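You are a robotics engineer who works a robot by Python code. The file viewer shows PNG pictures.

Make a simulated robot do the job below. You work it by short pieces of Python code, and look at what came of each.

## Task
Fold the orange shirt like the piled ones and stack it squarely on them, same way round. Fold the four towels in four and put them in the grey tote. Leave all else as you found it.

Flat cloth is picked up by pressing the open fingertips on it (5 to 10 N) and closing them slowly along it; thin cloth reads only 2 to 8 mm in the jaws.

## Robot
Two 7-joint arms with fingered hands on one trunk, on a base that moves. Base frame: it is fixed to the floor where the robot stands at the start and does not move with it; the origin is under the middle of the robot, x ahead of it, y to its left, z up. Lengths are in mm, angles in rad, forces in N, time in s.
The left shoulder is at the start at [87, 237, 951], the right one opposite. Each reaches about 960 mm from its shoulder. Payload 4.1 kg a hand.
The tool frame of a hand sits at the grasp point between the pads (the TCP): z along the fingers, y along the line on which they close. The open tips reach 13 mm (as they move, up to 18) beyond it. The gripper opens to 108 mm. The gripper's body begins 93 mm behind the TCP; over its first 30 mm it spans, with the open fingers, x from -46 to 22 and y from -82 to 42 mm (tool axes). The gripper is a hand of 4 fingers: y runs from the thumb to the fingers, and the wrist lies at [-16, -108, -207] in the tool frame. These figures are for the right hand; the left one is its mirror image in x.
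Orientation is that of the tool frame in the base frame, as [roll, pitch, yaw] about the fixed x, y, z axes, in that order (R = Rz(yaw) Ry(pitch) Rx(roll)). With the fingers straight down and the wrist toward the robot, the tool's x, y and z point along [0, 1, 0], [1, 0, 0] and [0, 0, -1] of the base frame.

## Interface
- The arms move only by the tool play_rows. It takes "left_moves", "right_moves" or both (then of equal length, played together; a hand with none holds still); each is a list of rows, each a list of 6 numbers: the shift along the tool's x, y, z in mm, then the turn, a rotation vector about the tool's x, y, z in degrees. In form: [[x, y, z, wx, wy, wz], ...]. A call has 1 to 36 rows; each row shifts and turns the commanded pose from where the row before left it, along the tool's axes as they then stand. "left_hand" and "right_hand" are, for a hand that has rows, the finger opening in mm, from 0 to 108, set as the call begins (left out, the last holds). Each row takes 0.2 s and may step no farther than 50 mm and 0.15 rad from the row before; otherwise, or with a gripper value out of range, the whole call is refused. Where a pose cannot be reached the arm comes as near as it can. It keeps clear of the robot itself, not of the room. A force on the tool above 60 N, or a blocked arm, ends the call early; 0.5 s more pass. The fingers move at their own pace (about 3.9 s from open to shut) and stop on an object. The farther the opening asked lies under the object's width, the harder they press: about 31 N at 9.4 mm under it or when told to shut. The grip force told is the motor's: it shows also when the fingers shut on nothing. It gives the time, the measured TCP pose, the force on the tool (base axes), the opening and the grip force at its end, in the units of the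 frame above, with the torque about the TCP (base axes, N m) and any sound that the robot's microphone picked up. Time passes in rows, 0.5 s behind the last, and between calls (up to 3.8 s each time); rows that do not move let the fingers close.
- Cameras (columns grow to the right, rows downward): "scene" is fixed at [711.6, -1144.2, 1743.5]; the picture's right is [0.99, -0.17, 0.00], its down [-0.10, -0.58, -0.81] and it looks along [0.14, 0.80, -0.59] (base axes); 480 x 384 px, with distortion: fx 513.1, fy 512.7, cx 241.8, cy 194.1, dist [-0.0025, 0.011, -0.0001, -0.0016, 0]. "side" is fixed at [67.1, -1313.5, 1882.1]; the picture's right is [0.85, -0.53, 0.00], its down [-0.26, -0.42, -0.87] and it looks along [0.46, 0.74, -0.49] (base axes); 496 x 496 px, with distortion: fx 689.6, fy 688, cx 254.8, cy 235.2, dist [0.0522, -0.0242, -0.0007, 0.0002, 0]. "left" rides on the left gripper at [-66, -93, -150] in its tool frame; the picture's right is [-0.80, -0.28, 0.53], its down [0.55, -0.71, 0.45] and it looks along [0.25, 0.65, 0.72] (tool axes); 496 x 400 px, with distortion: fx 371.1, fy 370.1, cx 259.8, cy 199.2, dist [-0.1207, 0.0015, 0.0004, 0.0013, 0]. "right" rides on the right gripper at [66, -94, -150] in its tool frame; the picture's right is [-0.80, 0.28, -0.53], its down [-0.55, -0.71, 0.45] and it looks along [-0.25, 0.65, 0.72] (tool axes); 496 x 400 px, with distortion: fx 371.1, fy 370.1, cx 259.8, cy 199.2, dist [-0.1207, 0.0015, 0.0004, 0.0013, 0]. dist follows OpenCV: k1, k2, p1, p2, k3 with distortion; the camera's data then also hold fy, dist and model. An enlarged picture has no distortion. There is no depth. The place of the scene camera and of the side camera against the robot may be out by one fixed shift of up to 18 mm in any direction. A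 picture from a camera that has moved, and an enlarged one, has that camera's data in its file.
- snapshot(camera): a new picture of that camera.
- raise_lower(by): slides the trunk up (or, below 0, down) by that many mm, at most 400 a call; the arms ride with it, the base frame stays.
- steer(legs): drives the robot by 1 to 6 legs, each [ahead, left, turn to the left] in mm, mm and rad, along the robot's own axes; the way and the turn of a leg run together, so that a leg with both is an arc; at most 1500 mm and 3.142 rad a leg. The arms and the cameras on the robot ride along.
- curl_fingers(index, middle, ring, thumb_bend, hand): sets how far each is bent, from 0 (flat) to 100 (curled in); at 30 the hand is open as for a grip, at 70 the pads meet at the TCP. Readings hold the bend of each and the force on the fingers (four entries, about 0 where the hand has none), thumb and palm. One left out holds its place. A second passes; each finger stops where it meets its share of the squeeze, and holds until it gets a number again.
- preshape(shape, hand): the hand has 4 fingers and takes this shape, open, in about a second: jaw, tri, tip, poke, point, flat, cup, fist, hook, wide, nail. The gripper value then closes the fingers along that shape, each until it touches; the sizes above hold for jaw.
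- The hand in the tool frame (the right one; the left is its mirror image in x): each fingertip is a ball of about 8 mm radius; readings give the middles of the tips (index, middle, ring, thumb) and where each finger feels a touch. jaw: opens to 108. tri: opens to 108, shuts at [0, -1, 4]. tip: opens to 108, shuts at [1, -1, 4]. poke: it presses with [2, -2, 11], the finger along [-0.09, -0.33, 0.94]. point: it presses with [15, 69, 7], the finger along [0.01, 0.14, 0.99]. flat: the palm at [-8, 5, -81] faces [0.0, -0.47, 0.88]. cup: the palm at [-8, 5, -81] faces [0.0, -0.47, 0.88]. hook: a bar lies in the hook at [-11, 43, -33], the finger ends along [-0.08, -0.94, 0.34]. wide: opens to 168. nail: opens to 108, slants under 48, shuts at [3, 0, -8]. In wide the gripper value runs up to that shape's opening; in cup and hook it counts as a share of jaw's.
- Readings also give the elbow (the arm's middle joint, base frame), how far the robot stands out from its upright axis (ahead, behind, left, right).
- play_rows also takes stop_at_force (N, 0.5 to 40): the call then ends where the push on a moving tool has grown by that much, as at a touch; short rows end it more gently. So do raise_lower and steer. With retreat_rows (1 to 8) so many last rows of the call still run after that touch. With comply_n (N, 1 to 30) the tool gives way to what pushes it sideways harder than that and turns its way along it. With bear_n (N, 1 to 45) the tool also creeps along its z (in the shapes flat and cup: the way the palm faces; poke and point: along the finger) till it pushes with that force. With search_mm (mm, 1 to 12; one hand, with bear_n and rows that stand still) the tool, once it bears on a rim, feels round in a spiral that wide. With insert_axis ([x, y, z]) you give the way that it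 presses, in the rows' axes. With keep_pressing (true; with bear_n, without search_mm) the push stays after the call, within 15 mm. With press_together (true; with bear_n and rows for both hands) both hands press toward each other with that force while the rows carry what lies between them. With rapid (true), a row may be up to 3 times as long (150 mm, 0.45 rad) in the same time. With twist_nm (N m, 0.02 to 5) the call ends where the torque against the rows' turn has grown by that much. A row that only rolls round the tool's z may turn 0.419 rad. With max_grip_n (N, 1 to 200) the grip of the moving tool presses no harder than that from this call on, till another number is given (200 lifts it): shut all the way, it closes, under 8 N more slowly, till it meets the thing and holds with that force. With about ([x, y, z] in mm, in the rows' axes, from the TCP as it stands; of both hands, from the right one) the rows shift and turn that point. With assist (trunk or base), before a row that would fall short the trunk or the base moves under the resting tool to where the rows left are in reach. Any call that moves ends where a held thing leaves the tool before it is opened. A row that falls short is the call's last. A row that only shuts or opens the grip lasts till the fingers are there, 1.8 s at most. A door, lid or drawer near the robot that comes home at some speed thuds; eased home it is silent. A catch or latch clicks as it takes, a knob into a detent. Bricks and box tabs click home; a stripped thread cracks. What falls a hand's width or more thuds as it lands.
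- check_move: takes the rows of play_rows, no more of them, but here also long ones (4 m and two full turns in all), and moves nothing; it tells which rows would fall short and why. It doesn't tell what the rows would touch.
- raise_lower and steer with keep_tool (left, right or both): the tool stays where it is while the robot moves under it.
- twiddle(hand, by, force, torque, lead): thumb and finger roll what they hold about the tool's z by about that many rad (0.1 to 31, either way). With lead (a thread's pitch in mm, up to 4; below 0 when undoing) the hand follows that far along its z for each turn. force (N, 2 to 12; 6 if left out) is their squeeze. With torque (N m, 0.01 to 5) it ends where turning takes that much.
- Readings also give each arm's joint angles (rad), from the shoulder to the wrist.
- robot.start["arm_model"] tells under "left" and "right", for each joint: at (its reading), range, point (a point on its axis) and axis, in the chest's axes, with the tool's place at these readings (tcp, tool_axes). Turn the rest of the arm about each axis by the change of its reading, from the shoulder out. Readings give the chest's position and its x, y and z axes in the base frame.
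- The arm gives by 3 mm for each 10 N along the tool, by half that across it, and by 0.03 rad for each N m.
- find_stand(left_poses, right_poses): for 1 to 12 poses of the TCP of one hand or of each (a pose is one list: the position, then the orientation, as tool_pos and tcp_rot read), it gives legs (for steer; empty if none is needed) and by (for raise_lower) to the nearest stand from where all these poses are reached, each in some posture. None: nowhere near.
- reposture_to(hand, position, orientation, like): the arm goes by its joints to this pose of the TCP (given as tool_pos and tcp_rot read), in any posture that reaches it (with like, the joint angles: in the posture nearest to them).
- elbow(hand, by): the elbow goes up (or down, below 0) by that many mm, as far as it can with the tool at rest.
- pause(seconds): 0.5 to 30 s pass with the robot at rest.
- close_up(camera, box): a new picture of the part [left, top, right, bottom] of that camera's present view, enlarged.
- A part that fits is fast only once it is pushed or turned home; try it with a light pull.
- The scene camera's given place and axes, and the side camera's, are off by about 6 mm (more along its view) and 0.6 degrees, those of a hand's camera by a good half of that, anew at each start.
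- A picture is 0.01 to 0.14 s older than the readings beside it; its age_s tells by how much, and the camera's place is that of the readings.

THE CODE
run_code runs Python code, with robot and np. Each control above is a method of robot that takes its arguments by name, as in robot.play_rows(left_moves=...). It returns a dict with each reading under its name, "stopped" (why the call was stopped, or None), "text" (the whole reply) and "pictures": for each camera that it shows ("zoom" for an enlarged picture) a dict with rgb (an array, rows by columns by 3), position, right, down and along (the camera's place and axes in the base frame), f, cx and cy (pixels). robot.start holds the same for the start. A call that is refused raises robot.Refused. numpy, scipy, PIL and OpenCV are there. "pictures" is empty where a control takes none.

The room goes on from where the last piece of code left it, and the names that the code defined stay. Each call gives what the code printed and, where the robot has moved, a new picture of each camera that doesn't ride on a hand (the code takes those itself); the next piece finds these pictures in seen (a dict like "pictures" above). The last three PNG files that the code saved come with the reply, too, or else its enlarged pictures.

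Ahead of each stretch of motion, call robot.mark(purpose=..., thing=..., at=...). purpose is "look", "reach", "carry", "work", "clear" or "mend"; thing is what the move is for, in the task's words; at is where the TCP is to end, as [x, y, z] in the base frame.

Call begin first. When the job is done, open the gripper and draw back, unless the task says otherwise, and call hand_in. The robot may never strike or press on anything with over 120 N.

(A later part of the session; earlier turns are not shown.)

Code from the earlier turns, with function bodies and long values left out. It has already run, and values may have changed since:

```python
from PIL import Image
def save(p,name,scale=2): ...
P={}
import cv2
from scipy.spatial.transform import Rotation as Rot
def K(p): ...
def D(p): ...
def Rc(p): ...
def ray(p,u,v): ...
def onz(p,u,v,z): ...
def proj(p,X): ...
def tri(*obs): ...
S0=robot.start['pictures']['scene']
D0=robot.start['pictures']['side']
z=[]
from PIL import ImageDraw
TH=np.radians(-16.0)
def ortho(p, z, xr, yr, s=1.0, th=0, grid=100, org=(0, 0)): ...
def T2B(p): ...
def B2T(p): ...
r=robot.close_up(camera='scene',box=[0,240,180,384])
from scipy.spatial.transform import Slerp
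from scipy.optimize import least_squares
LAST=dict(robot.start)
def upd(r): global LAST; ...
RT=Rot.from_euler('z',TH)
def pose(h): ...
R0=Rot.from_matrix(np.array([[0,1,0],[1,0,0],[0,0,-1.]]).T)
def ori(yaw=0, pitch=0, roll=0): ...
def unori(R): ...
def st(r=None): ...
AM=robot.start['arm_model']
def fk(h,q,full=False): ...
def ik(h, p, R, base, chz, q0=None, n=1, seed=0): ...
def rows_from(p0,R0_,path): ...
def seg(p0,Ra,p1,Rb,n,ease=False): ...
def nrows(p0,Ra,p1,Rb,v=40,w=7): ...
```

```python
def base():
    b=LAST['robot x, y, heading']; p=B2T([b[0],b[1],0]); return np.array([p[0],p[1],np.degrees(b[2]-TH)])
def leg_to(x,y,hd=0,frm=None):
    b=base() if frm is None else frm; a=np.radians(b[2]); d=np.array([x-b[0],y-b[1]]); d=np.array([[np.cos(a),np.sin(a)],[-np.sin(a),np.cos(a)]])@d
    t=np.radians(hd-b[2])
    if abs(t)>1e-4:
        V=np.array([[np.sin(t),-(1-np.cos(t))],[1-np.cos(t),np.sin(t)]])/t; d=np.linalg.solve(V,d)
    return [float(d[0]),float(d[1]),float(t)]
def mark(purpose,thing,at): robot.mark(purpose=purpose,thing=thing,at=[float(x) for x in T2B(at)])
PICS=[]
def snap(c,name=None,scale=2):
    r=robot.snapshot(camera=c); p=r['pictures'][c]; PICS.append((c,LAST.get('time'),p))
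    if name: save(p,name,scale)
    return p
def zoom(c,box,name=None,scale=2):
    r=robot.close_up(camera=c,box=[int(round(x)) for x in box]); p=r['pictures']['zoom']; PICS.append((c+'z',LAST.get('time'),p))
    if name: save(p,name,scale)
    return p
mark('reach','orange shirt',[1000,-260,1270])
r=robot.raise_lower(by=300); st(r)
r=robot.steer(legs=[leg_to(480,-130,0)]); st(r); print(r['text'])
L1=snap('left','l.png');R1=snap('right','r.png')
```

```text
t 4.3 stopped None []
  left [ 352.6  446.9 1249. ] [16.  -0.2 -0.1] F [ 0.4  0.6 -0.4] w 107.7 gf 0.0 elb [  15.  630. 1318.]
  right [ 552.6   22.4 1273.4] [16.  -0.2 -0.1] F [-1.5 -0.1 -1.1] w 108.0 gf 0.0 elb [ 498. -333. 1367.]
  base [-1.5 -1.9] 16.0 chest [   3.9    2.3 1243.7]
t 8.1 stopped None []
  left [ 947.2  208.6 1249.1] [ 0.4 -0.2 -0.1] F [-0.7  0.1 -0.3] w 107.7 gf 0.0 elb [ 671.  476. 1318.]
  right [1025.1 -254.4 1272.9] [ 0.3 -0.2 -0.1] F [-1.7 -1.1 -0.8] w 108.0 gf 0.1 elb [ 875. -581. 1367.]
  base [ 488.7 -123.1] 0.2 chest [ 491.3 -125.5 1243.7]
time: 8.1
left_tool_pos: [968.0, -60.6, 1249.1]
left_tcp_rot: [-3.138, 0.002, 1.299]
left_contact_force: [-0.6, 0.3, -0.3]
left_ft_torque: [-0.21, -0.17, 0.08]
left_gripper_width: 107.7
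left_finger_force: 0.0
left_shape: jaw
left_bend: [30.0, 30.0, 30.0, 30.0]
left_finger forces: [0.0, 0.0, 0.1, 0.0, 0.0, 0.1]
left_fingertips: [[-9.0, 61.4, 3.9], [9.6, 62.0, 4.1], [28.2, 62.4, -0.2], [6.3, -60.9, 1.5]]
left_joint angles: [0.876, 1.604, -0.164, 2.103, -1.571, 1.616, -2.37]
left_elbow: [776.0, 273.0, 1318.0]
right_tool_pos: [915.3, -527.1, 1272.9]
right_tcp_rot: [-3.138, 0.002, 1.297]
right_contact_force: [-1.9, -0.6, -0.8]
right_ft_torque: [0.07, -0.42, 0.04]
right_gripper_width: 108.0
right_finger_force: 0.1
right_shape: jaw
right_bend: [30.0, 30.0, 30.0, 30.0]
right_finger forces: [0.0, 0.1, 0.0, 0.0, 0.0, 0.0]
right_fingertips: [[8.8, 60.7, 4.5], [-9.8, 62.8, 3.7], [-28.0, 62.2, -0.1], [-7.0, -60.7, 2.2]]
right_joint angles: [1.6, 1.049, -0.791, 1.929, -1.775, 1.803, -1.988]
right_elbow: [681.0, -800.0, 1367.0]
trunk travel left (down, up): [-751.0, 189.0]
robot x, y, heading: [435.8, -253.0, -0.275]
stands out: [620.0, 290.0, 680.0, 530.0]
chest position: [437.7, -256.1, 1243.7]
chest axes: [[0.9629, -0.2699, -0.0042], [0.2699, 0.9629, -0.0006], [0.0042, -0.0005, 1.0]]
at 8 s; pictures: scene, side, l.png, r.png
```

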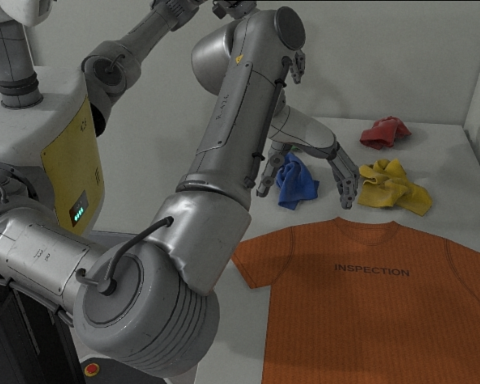

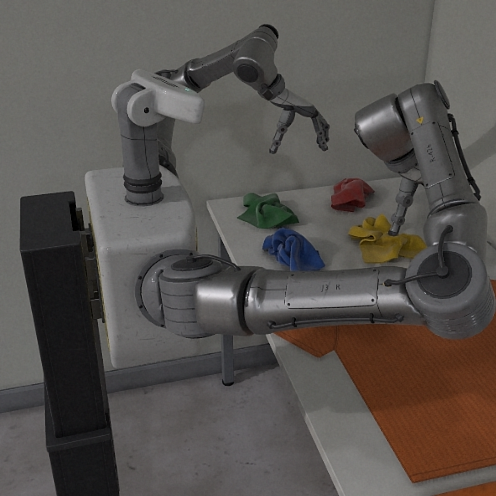

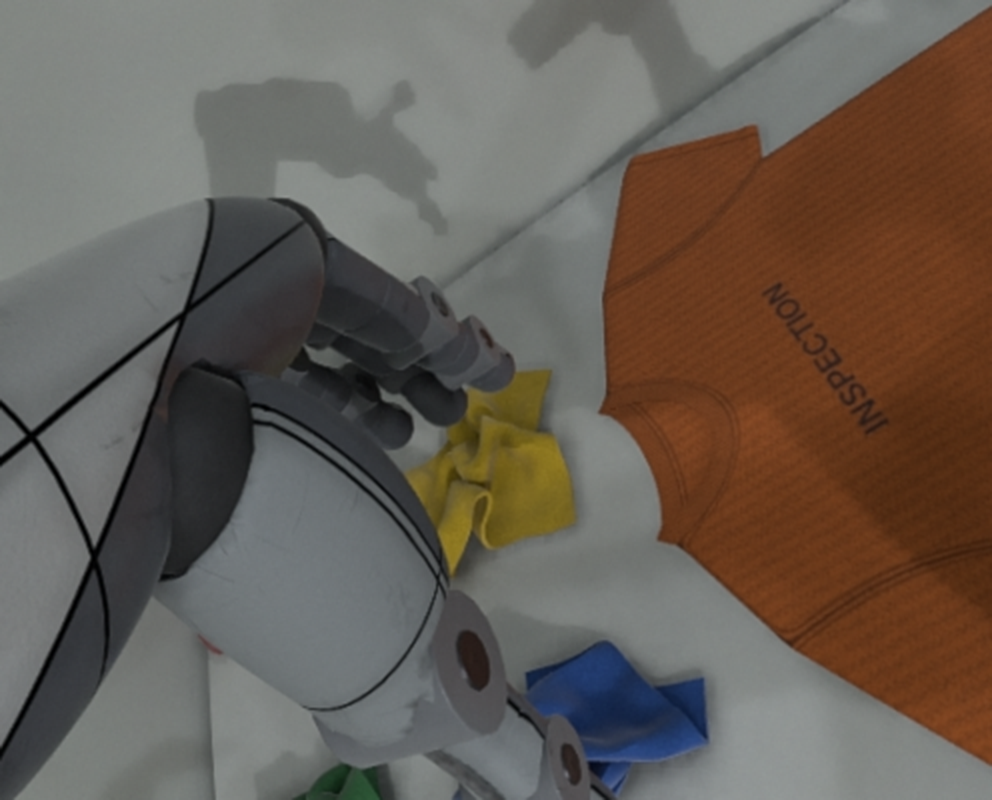

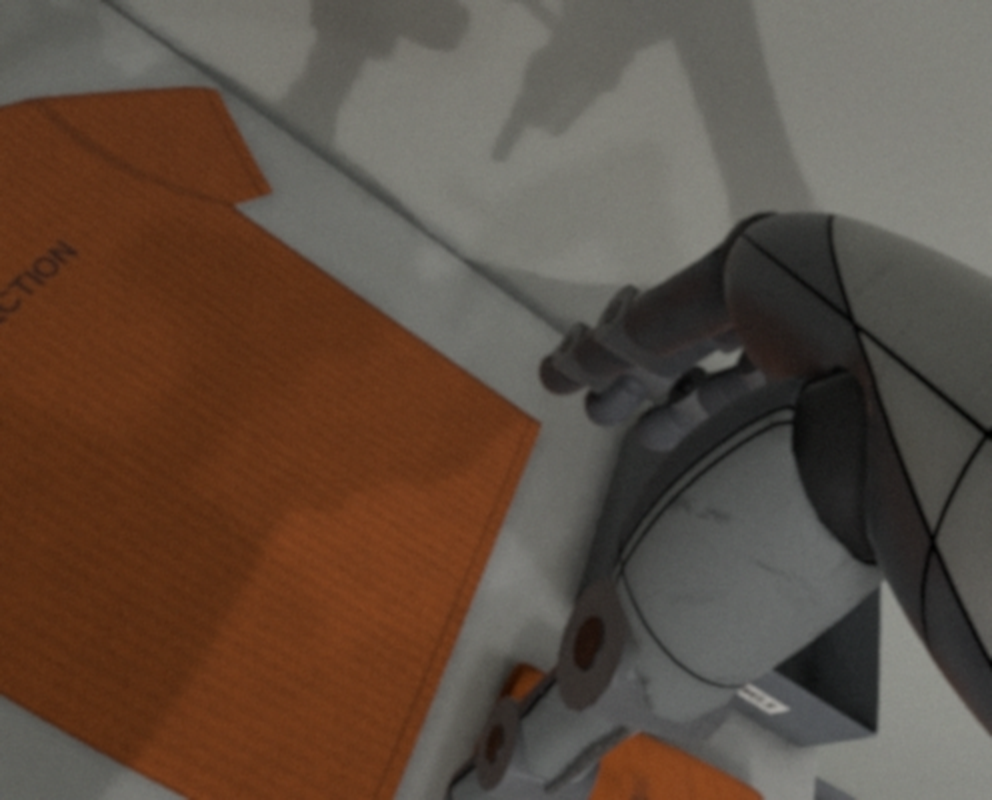

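```python
CAMT={}
for h,p in(('left',L1),('right',R1)):
    tp=np.array(LAST[h+'_tool_pos']);R=Rot.from_euler('xyz',LAST[h+'_tcp_rot'])
    CAMT[h]=(R.inv().apply(p['position']-tp),R.inv().as_matrix()@Rc(p).T,p)
def simcam(h,p,R):
    c,A,q=CAMT[h]; Rb=RT*R; M=Rb.as_matrix()@A
    d=dict(q); d['position']=T2B(p)+Rb.apply(c); d['right'],d['down'],d['along']=M.T; return d
def simview(h,p,R,pts,name=None):
    d=simcam(h,p,R); im=Image.fromarray(CAMT[h][2]['rgb']).copy(); dr=ImageDraw.Draw(im)
    for poly in pts:
        uv=proj(d,T2B(poly)); dr.line([tuple(x) for x in np.r_[uv,uv[:1]]],fill=(0,255,0),width=2)
    return im
def rect(x0,x1,y0,y1,z): return [[x0,y0,z],[x1,y0,z],[x1,y1,z],[x0,y1,z]]
pts=[rect(900,1250,-480,-850,840),rect(1280,1600,-500,-900,950)]
ims=[simview('right',p,ori(*o),pts) for p,o in [((930,-730,1273),(0,0)),((960,-600,1273),(-35,0)),((1000,-500,1273),(-60,0)),((960,-680,1273),(-20,0))]]
def tile(ims,nc=2):
    w=max(i.width for i in ims);hh=max(i.height for i in ims);nr=(len(ims)+nc-1)//nc;o=Image.new('RGB',(w*nc,hh*nr))
    for k,i in enumerate(ims):o.paste(i,((k%nc)*w,(k//nc)*hh))
    return o
tile(ims).save('a.png')
```

```text
at 8 s; pictures: a.png
```

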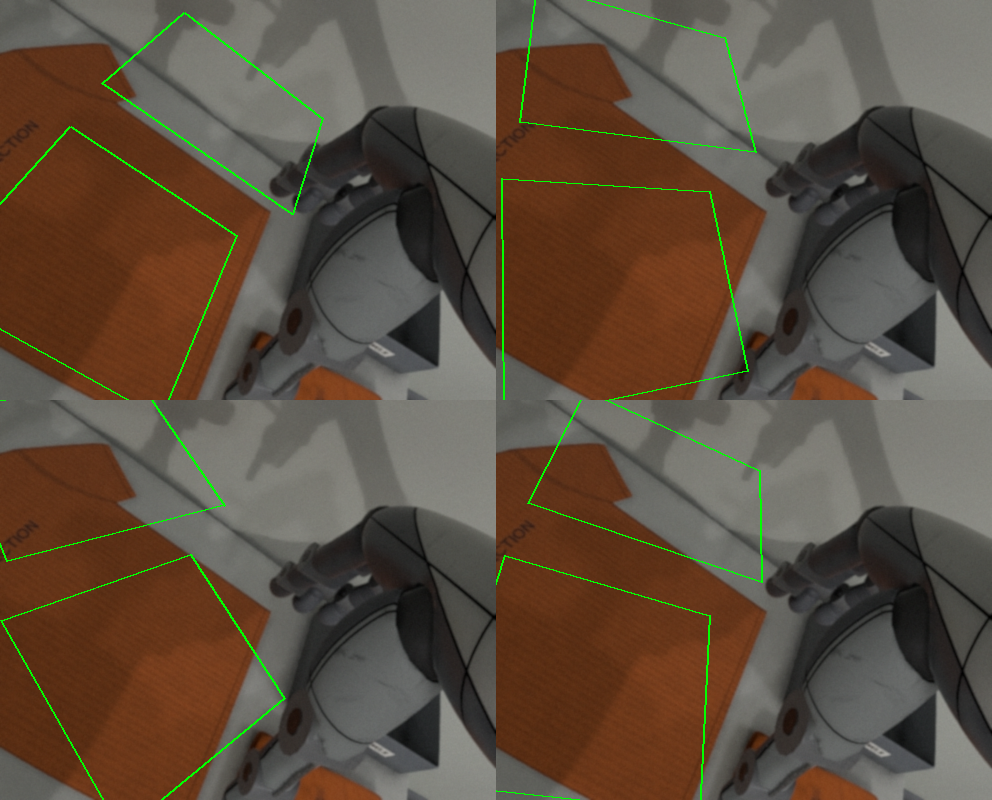

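```python
def play(L=None,R=None,lw=None,rw=None,check=False,quiet=False,**kw):
    # L,R: lists of (pos,Rot) in table frame
    a={}
    n=max(len(L or []),len(R or []))
    for h,pa,w in(('left',L,lw),('right',R,rw)):
        if pa:
            pa=list(pa)+[pa[-1]]*(n-len(pa))
            p0,Ra=CMD.get(h) or pose(h)
            a[h+'_moves']=rows_from(p0,Ra,pa)
            if w is not None and not check: a[h+'_hand']=w
    if check:
        r=robot.check_move(**a); print(r['text']); return r
    r=robot.play_rows(**a,**kw); upd(r)
    if not quiet: st(r)
    return r
CMD={}
def path(h,*wps,v=40,w=7,start=None):
    p,R=start or CMD.get(h) or pose(h); out=[]
    for q,o in wps:
        Q=R if o is None else (o if isinstance(o,Rot) else ori(*o)); q=np.array(q,float)
        out+=seg(p,R,q,Q,nrows(p,R,q,Q,v,w)); p,R=q,Q
    return out
pa=path('right',((945,-690,1273),(-12,0)))
play(R=pa,check=True)
mark('look','piled shirts and grey tote',pa[-1][0])
r=play(R=pa)
R2=snap('right','r.png')
```

```text
every row is in reach
right fingertips at the last pose, as now bent (base frame): [[774.0, -945.0, 1270.0], [766.0, -962.0, 1270.0], [757.0, -978.0, 1273.0], [658.0, -901.0, 1271.0]]
t 11.0 stopped None []
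  left [ 946.4  207.6 1249.5] [ 0.4 -0.2  0. ] F [-0.4 -0.3  0.2] w 107.7 gf 0.1 elb [ 672.  476. 1317.]
  right [ 944.  -691.  1272.1] [-12.1   0.1   0.4] F [-1.   1.3  0.7] w 108.0 gf 0.1 elb [ 505. -702. 1418.]
  base [ 488.6 -123. ] 0.2 chest [ 489.1 -126.7 1243. ]
at 11 s; pictures: scene, side, r.png
```

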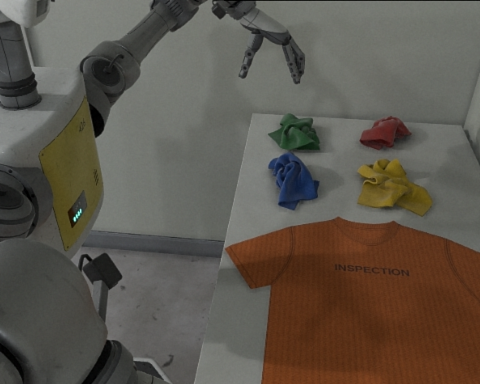

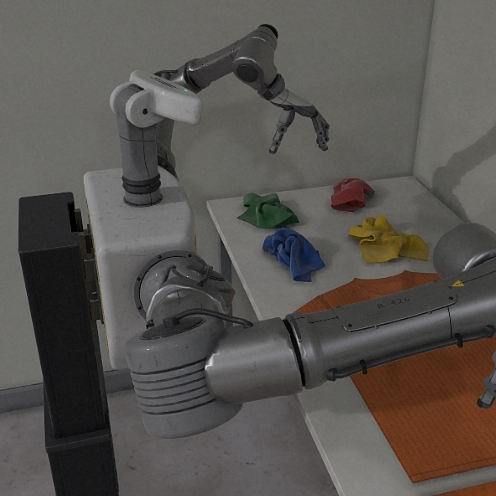

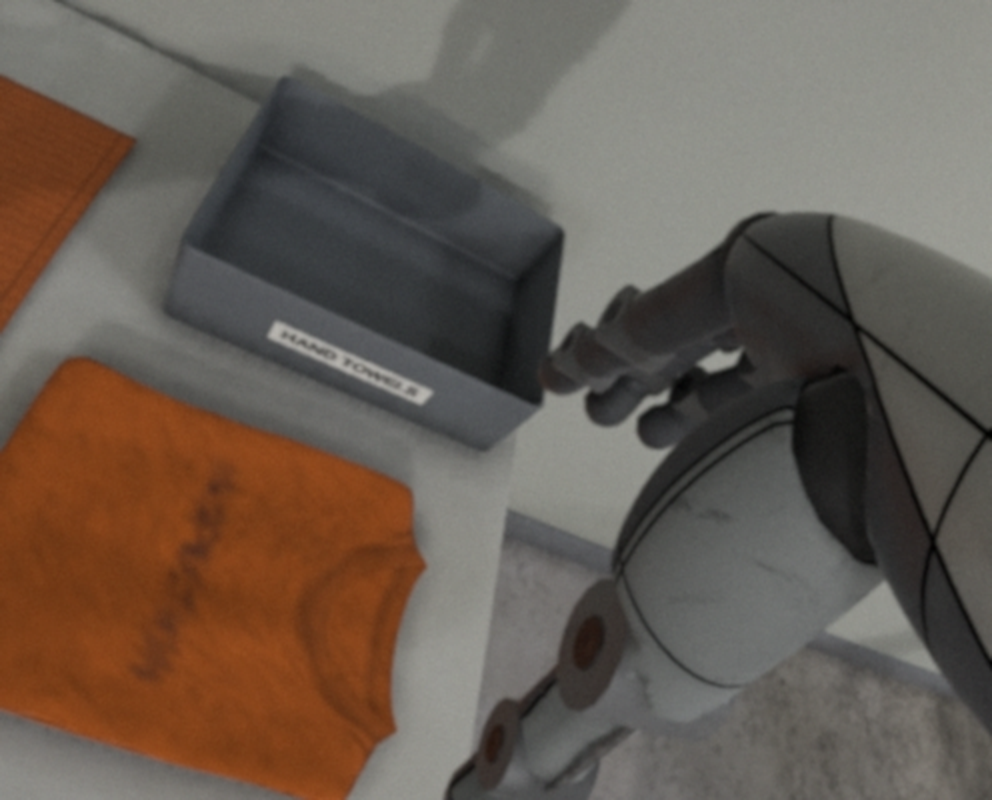

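```python
R2z=zoom('right',[0,160,280,400],'a.png')
R2t=zoom('right',[60,20,320,240],'b.png')
ortho(R2,850,(800,1700),(-1050,-300),1.0,TH,50).save('c.png')
```

```text
at 11 s; pictures: a.png, b.png, c.png
```

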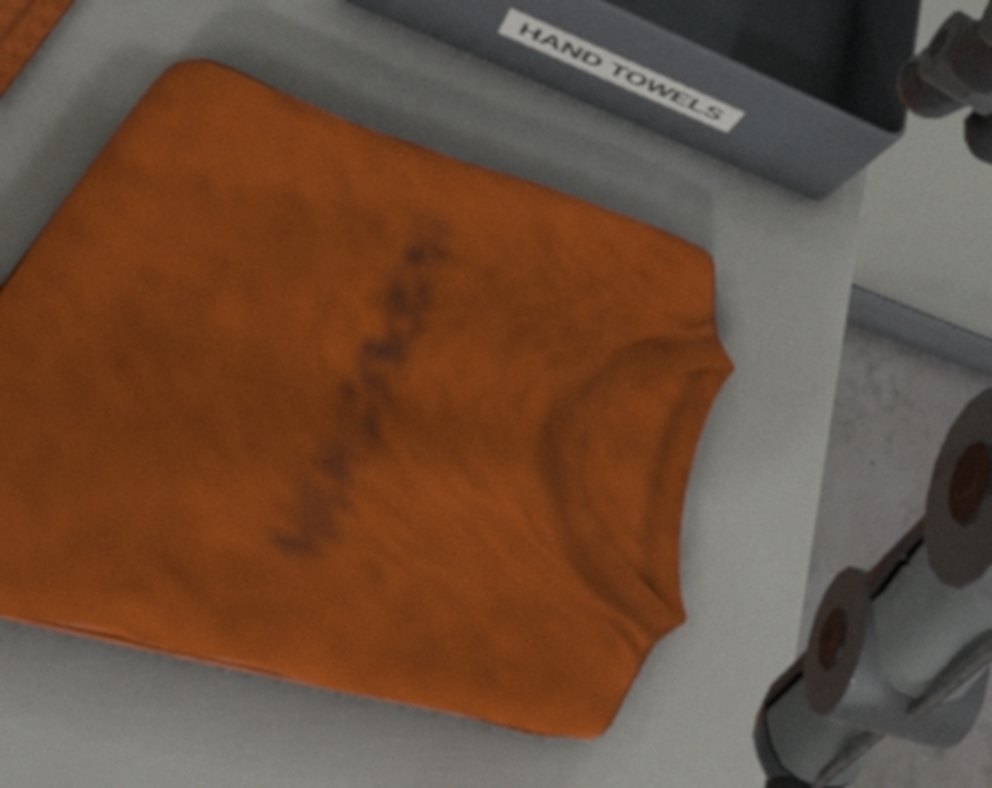

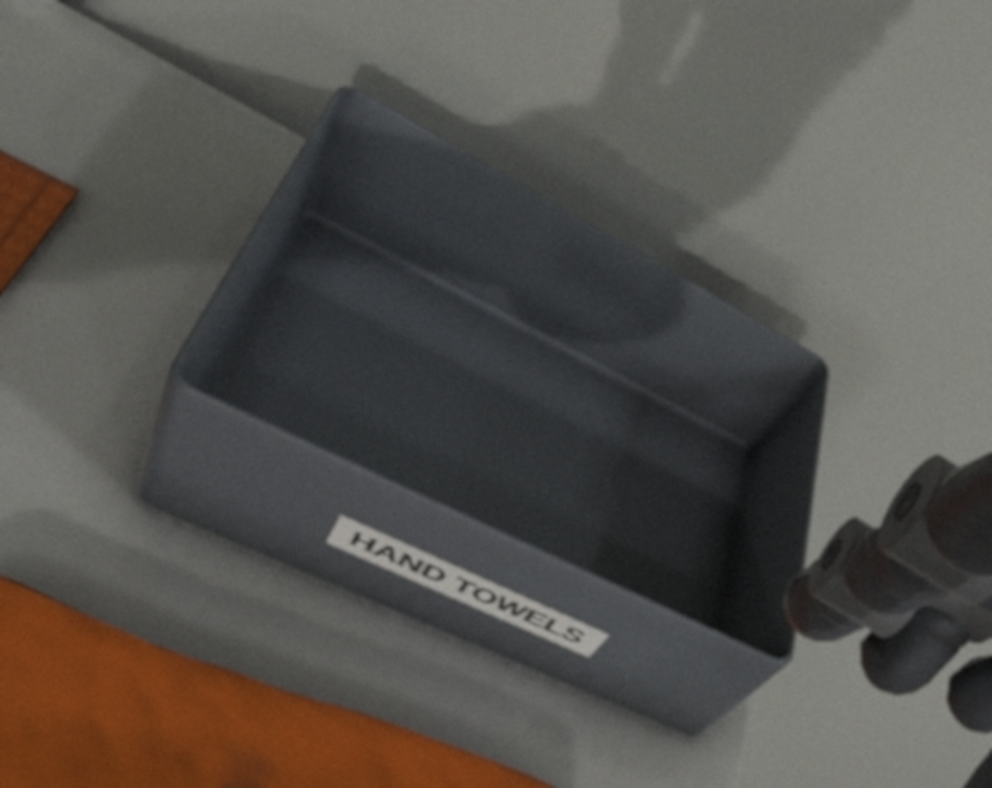

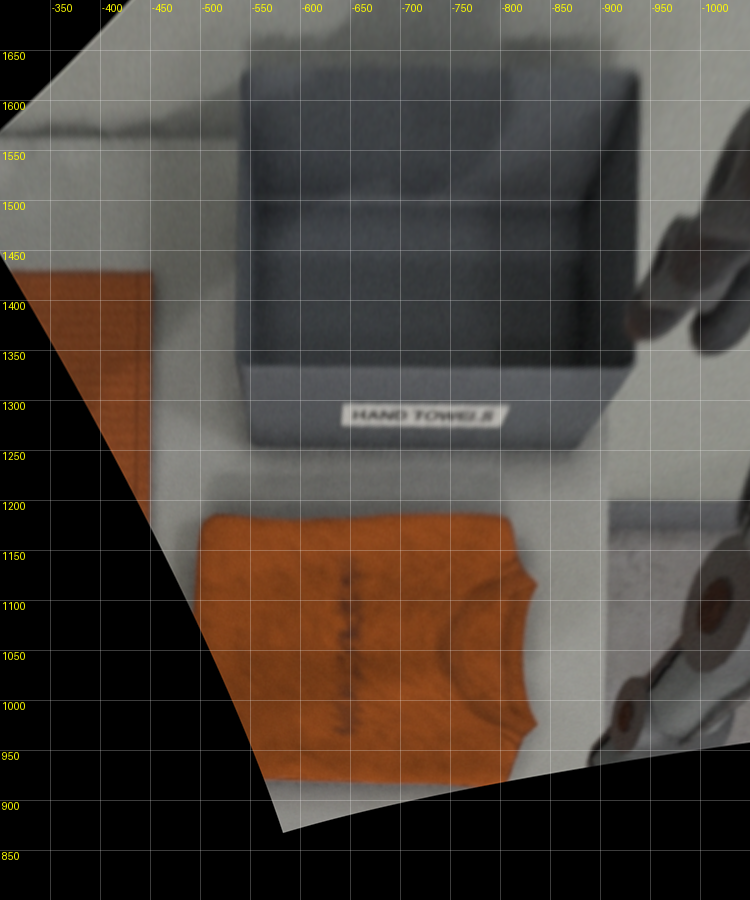

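```python
def orthoC(p,z,cx,cy,w,h,s,ang,grid=0):
    # top view centred on table point (cx,cy); image up = table direction ang (deg)
    o=T2B([cx,cy,0]); return ortho(p,z,(-h/2,h/2),(-w/2,w/2),s,TH+np.radians(ang),grid,org=o[:2])
def contrast(im,lo=1,hi=99):
    g=np.asarray(im).astype(float); a=g[...,0]; m=a>0; l,h_=np.percentile(a[m],[lo,hi]); return Image.fromarray(np.clip((a-l)/(h_-l)*255,0,255).astype(np.uint8)).convert('RGB')
acc=[]
for i in range(4):
    q=zoom('right',[40,220,150,350]); acc.append(q['rgb'].astype(float))
q=dict(q); q['rgb']=np.mean(acc,0).astype(np.uint8)
i1=contrast(orthoC(q,850,1050,-650,240,80,4,-90))
q2=zoom('left',[360,120,470,240]); i2=contrast(orthoC(q2,805,1225,70,260,80,3.7,90))
tile([i1,i2],1).save('a.png')
q3=zoom('left',[280,170,390,290],'b.png')
q4=zoom('scene',[325,205,410,260],'c.png')
```

```text
at 11 s; pictures: a.png, b.png, c.png
```

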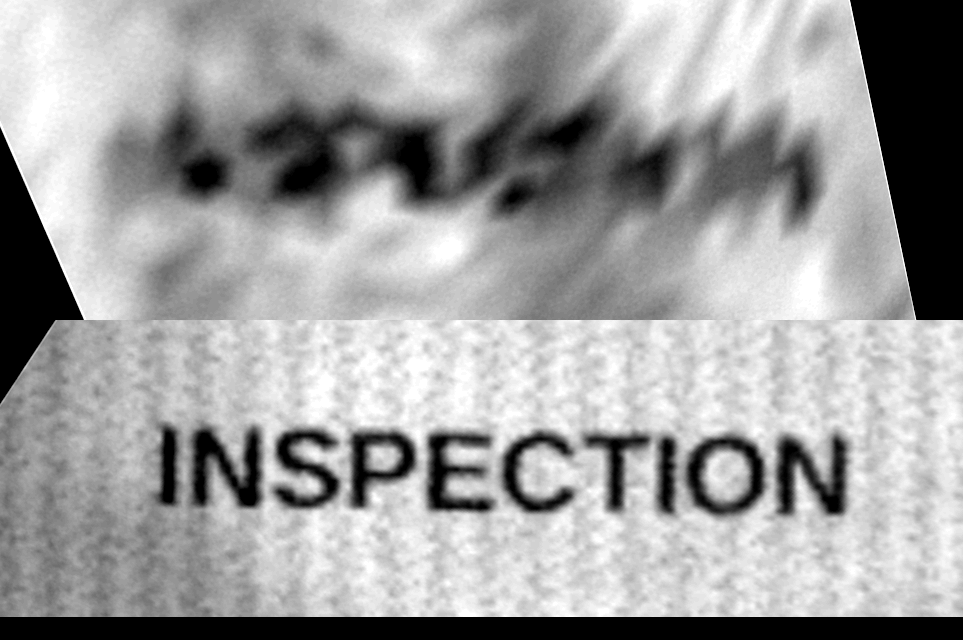

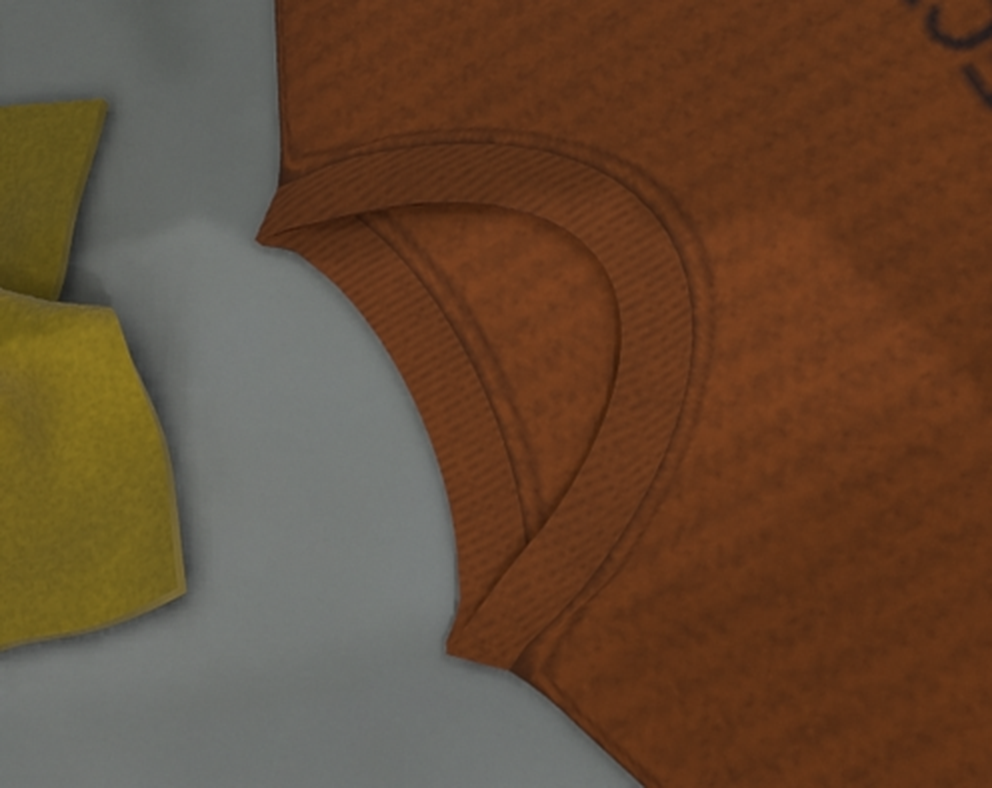

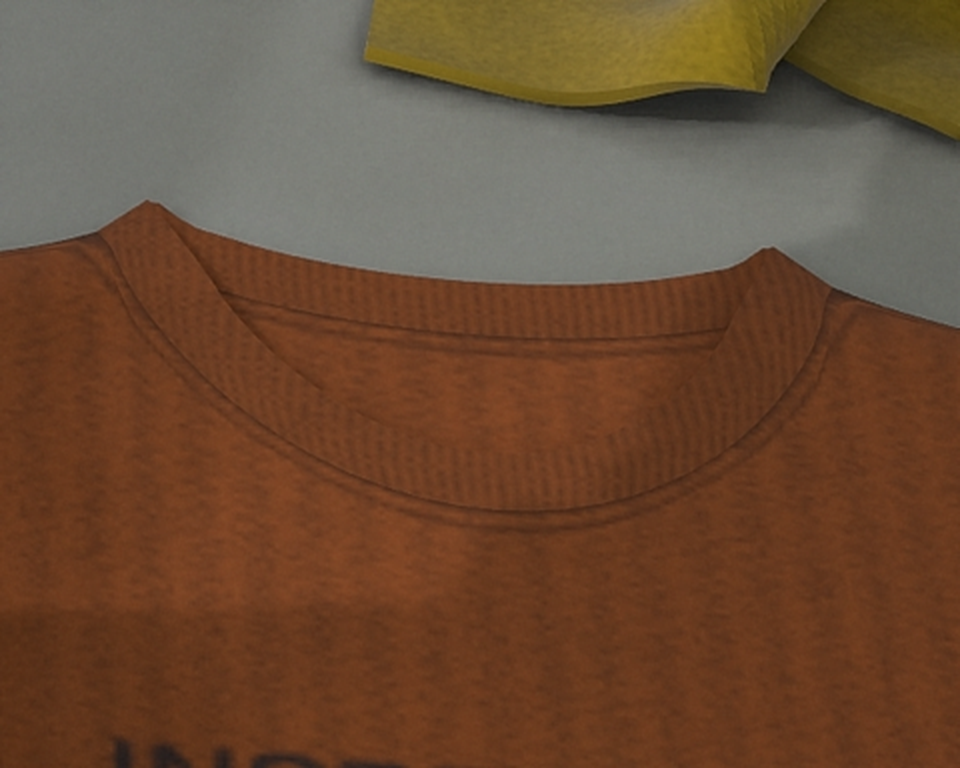

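```python
def t2(*obs):
    X,e=tri(*[(p,(u-.5)/2,(v-.5)/2) for p,u,v in obs]); return B2T(X).round(1),e
print('hemFar',t2((R1,541,424),(R2,135,140)))
print('slvTop',t2((R1,218,89),(L1,630,156)))
print('slvBot',t2((R1,272,191),(L1,755,125)))
print('pit',t2((R1,233,205),(L1,762,158)))
print('colNear',t2((L1,659,540),(P['right'],558,10)))
print('pile shoulder',t2((R1,641,733),(R2,412,490)))
print('pile corner',t2((R1,520,664),(R2,75,358)))
print('tote rim NR',t2((R1,877,731),(R2,542,402)))
print('tote base NR',t2((R1,804,746),(R2,487,449)))
for p,n in((R1,'a'),(L1,'b'),(R2,'c')):
    ortho(p,800,(800,1700),(-1000,500),0.75,TH,100).save(n+'.png')
```

```text
hemFar (array([1476.9, -437.8,  800.9]), [1.0, 1.0])
slvTop (array([1638.8,   95.2,  789.3]), [2.4, 2.4])
slvBot (array([1543.1,  -38.5,  795.6]), [1.0, 1.0])
pit (array([1495.4,  -18.2,  791.5]), [0.6, 0.6])
colNear (array([1153.3,  272. ,  809.5]), [4.8, 4.8])
pile shoulder (array([1381.4, -942.5,  448.5]), [19.6, 19.6])
pile corner (array([1204. , -500.5,  809.5]), [0.3, 0.3])
tote rim NR (array([1289.1, -899.1,  911.2]), [0.8, 0.8])
tote base NR (array([1283.2, -896.5,  810.2]), [0.7, 0.7])
at 11 s; pictures: a.png, b.png, c.png
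```

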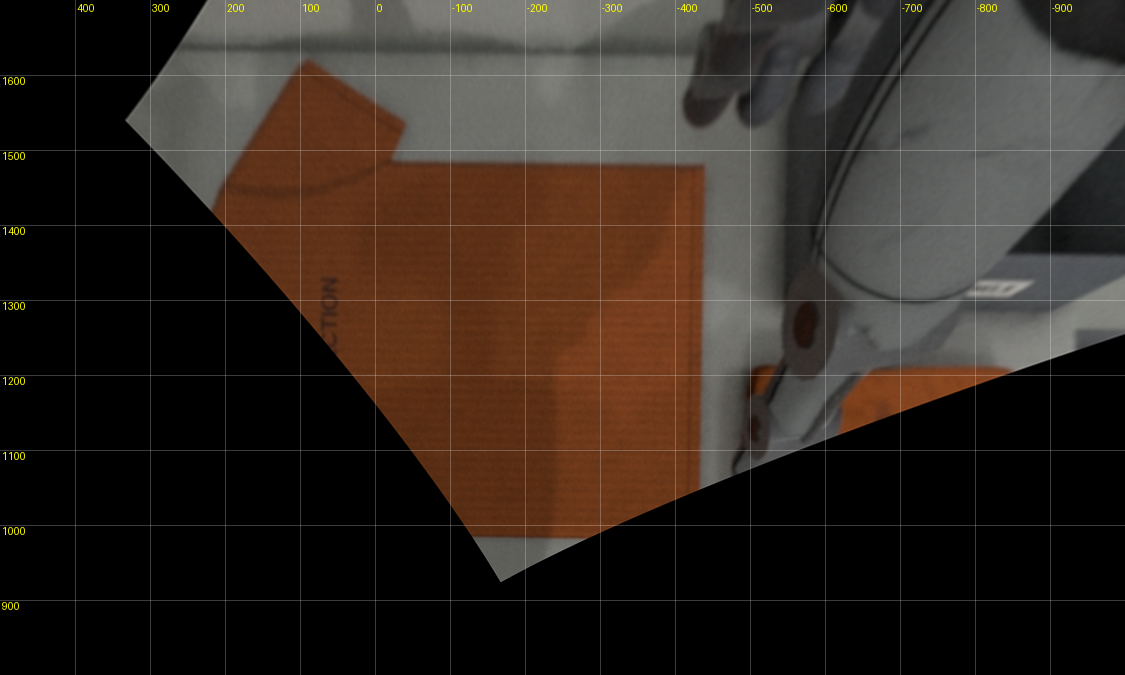

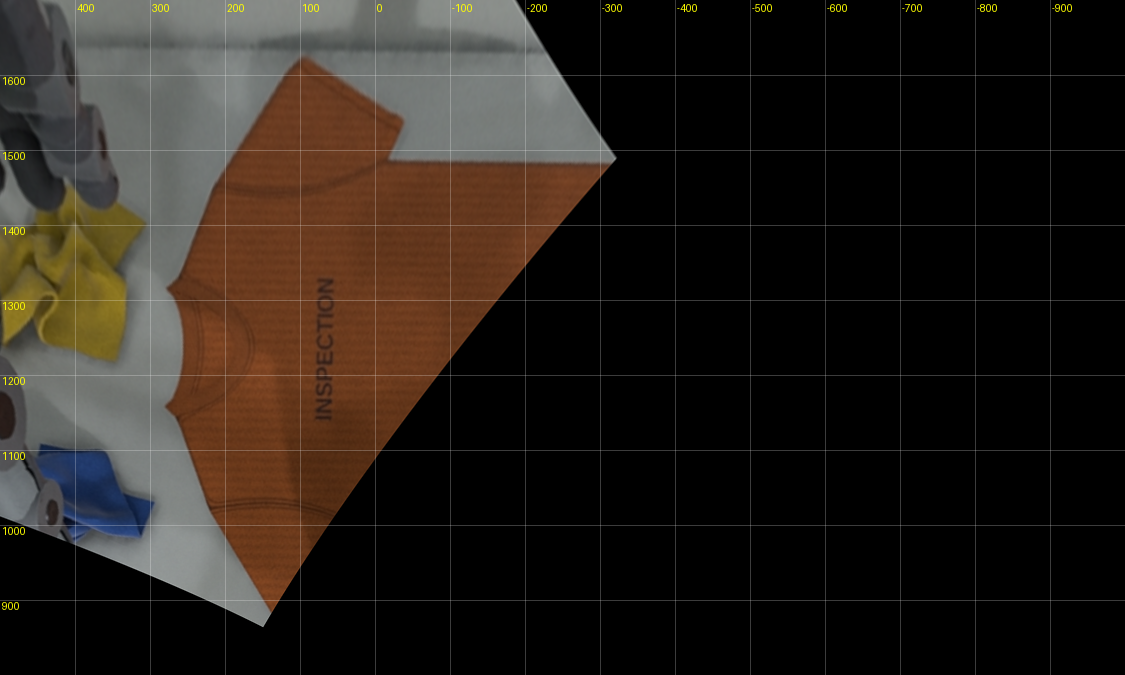

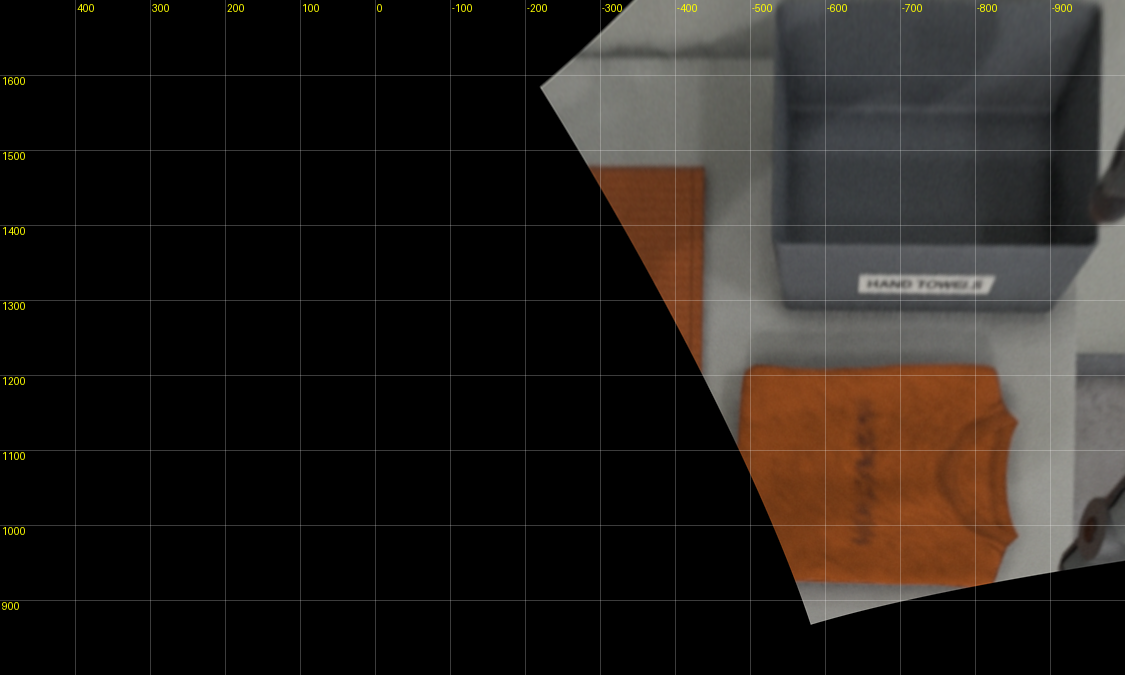

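```python
def tipsB(h):
    R=Rot.from_euler('xyz',LAST[h+'_tcp_rot']); return np.array(LAST[h+'_tool_pos'])+R.apply(np.array(LAST[h+'_fingertips']))
def overlay(p,pts,scale=2,rad=None,col=(0,255,0)):
    im=Image.fromarray(p['rgb']); im=im.resize((im.width*scale,im.height*scale),Image.LANCZOS); d=ImageDraw.Draw(im)
    for X in pts:
        u,v=(proj(p,X)[0]+.5)*scale-.5; r=3 if rad is None else rad*p['f']*scale/np.linalg.norm(X-p['position'])
        d.ellipse([u-r,v-r,u+r,v+r],outline=col)
    return im
def zoomat(c,X,half,ref=None):
    ref=ref or snap(c); u,v=proj(ref,X)[0]; H,W=ref['rgb'].shape[:2]; hw=half; hh=half*H/W
    u=np.clip(u,hw,W-hw); v=np.clip(v,hh,H-hh)
    return zoom(c,[u-hw,v-hh,u+hw,v+hh])
ims=[]
ZT={}
for c,h,half in(('scene','left',48),('side','left',48),('left','left',62),('right','right',62)):
    t=tipsB(h); q=zoomat(c,t[:3].mean(0) if c in('left','right') else t[[0,3]].mean(0),half); ZT[c]=(q,t)
    ims.append(overlay(q,t,1,8))
tile(ims).save('a.png')
```

```text
at 11 s; pictures: a.png
```

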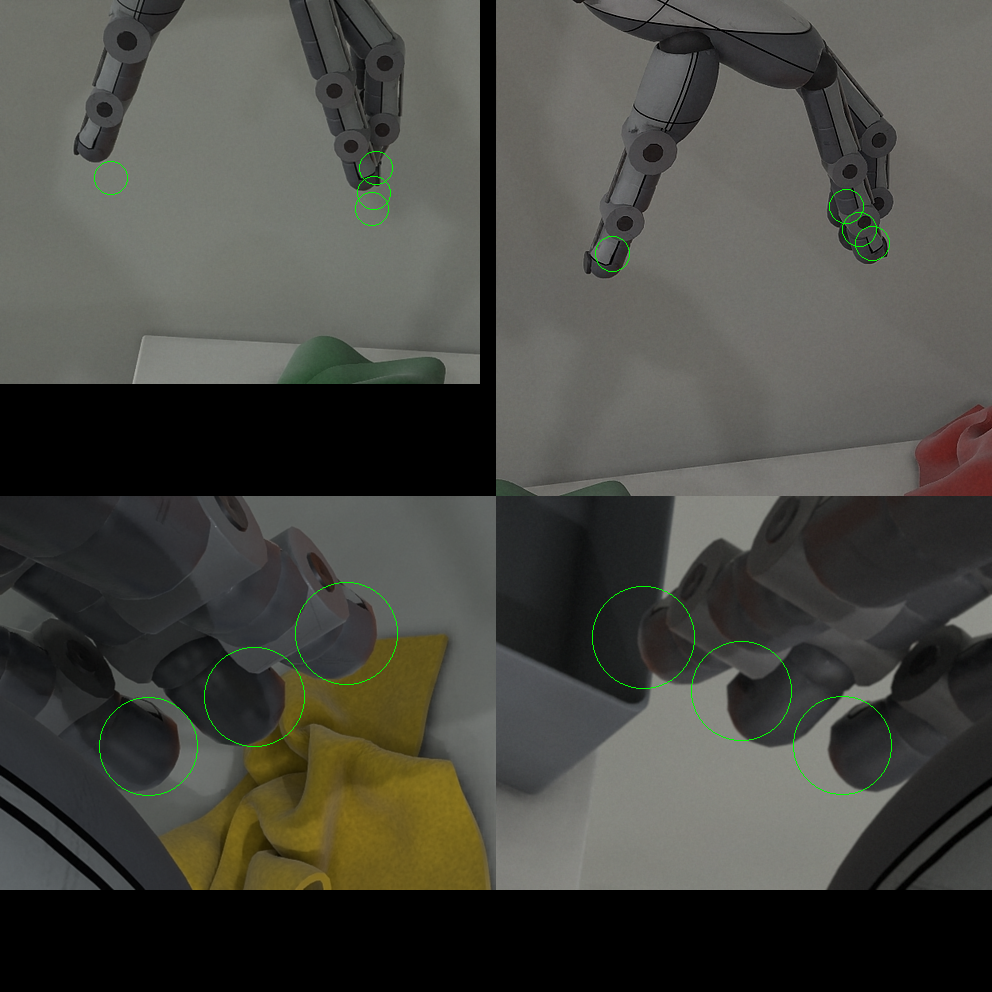

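```python
KP={'colN':(1155,278),'colF':(1315,276),'slvNT':(850,102),'slvNB':(932,-35),'pitN':(985,-17),'hemN':(983,-436),'hemF':(1480,-438),'pitF':(1486,-19),'slvFB':(1540,-38),'slvFT':(1622,97),'tabNL':(840,875),'tabFL':(1635,870)}
views={'scene':[S0,z[0]],'side':[D0,z[1]],'L1':[L1],'R1':[R1],'R2':[R2],'R0':[P['right']]}
crops=[];CR=[]
Sn=snap('scene');Dn=snap('side')
for k,(x,y) in KP.items():
    X=T2B([x,y,802])
    for vn,ps in views.items():
        p=ps[0]; u,v=proj(p,X)[0]; H,W=p['rgb'].shape[:2]
        if not(5<u<W-5 and 5<v<H-5): continue
        if vn=='scene': q=zoomat('scene',X,40,Sn)
        elif vn=='side': q=z[1] if k in('slvNT','slvNB','pitN','tabNL') else zoomat('side',X,42,Dn)
        elif vn=='L1': q=zoomat('left',X,42,L1)
        else: q=p
        w=120 if k.startswith('tab') else 80
        im=orthoC(q,802,x,y,w,w,160/w,0); d=ImageDraw.Draw(im); d.text((2,2),f'{len(CR)} {k} {vn}',fill=(0,255,0))
        crops.append(im);CR.append((k,vn,q,x,y,w))
tile(crops,6).save('a.png'); print(len(CR))
```

```text
32
at 11 s; pictures: a.png
```

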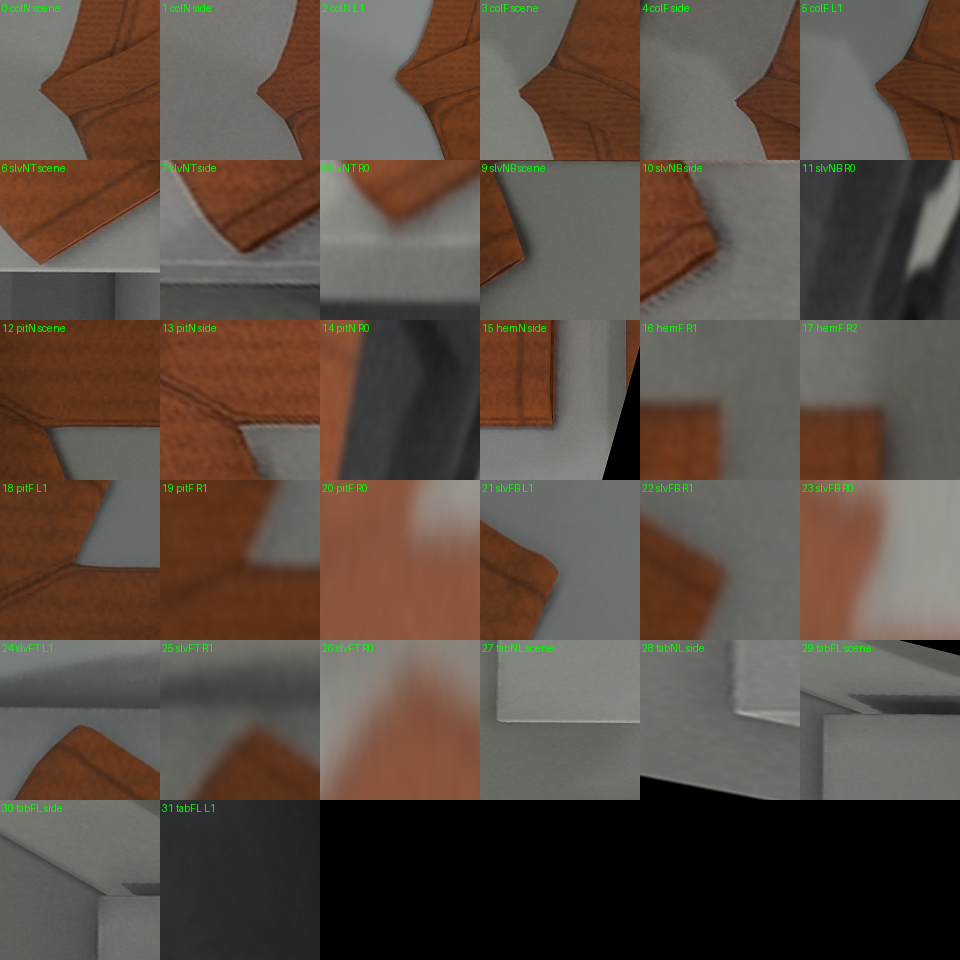

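```python
picks={0:(40,90),1:(257,92),2:(395,77),3:(518,92),4:(735,101),5:(875,85),6:(39,264),7:(244,253),8:(397,226),9:(524,258),10:(718,250),12:(48,427),13:(240,425),15:(555,425),16:(722,402),17:(883,407),18:(76,565),19:(247,566),21:(559,571),22:(727,570),24:(80,724),25:(257,722),27:(498,721),28:(735,712),29:(823,715),30:(99,895)}
camof={'scene':'scene','side':'side','L1':'left','R1':'right','R2':'right','R0':'right'}
OBS=[] # cam,pic,uv,key or fixed point,sigma(rad)
for i,(u,v) in picks.items():
    k,vn,q,x,y,w=CR[i]; u-=160*(i%6); v-=160*(i//6); s=w/160
    X=T2B([x+(80-v)*s,y+(80-u)*s,802]); OBS.append((camof[vn],q,proj(q,X)[0],k,0.0007 if vn in('scene','side') else 0.0015))
for c,idx,uv in [('scene',3,(95,145)),('scene',0,(359,173)),('side',3,(108,262)),('side',0,(373,248)),('left',0,(329,137)),('left',1,(237,202)),('left',2,(133,249)),('right',0,(190,141)),('right',1,(278,203)),('right',2,(380,249))]:
    OBS.append((c,ZT[c][0],np.array(uv,float),ZT[c][1][idx],0.0012 if c in('scene','side') else 0.008))
CAMS=['scene','side','left','right']
def corr(p,d):
    q=dict(p); M=Rc(p); q['position']=np.array(p['position'])+M.T@d[:3]
    M2=Rot.from_rotvec(d[3:]).as_matrix()@M; q['right'],q['down'],q['along']=M2; return q
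keys=list(KP)
def BA(extra=None,zt=None):
    def res(x):
        d={c:x[6*i:6*i+6]*np.r_[1,1,1,.001,.001,.001] for i,c in enumerate(CAMS)}; z_=x[24]; pts={k:T2B([x[25+2*i],x[26+2*i],z_+(0 if k.startswith('tab') else 2.5)]) for i,k in enumerate(keys)}
        r=[]
        for c,q,uv,k,sg in OBS:
            X=pts[k] if isinstance(k,str) else k
            r+=list((proj(corr(q,d[c]),X)[0]-uv)/q['f']/sg)
        for i,c in enumerate(CAMS):
            r+=list(x[6*i:6*i+3]/(10 if i<2 else 3))+list(x[6*i+3:6*i+6]/(8 if i<2 else 4.5))
        if zt is not None: r.append((z_-zt)/0.7)
        return np.array(r)
    x0=np.r_[np.zeros(24),800,np.array([KP[k] for k in keys]).ravel()]
    s=least_squares(res,x0,loss='soft_l1'); x=s.x
    C=np.linalg.inv(s.jac.T@s.jac); print('ztable',x[24].round(1),'+-',np.sqrt(C[24,24]).round(1),'rms',np.sqrt(np.mean(s.fun**2)).round(2))
    for i,c in enumerate(CAMS): print(c,x[6*i:6*i+6].round(1))
    print({k:x[25+2*i:27+2*i].round(1).tolist() for i,k in enumerate(keys)})
    return {c:x[6*i:6*i+6]*np.r_[1,1,1,.001,.001,.001] for i,c in enumerate(CAMS)},x[24],s
CAL,ZTAB,s_=BA()
print(s_.fun[:2*len(OBS)].round(1))
```

```text
ztable 799.8 +- 1.8 rms 0.46
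scene [ 3.1  2.9 19.1  7.  -3.9 -1. ]
side [ 5.9  3.2  5.4 -4.3  1.5 -0.2]
left [ 2.3 -0.1  1.6  1.  -0.5 -1.4]
right [-5.2 -0.  -1.8  0.   2.1 -0.8]
{'colN': [1154.7, 278.3], 'colF': [1310.0, 276.6], 'slvNT': [849.2, 107.5], 'slvNB': [931.7, -27.8], 'pitN': [978.6, -11.6], 'hemN': [975.3, -428.4], 'hemF': [1473.3, -432.7], 'pitF': [1478.4, -17.2], 'slvFB': [1529.5, -37.0], 'slvFT': [1615.5, 94.7], 'tabNL': [853.3, 883.4], 'tabFL': [1634.4, 875.5]}
[ 0.1 -0.3 -0.1 -0.2  0.3 -0.1 -0.1  0.  -0.1  0.2 -0.2 -0.1  0.2  0.3
  0.2 -0.4 -0.4  0.3  0.3  0.1 -0.4  0.1 -0.4 -0.6  1.   0.4 -0.   0.
  0.5  0.4 -0.3 -0.5  0.1  0.4  0.3 -0.1 -0.5  0.5  0.6  0.6  0.4 -0.8
 -0.7 -0.4 -0.2  0.1  0.2 -0.3  0.2  0.1 -0.3  0.  -0.2 -0.2  0.2  0.7
  0.2 -0.2 -0.7  0.6  0.2 -0.   0.1 -0.2 -0.1  0.1 -0.6  0.1  0.2 -0.7
  0.  -0. ]
at 11 s; pictures: none, as the robot has not moved
```

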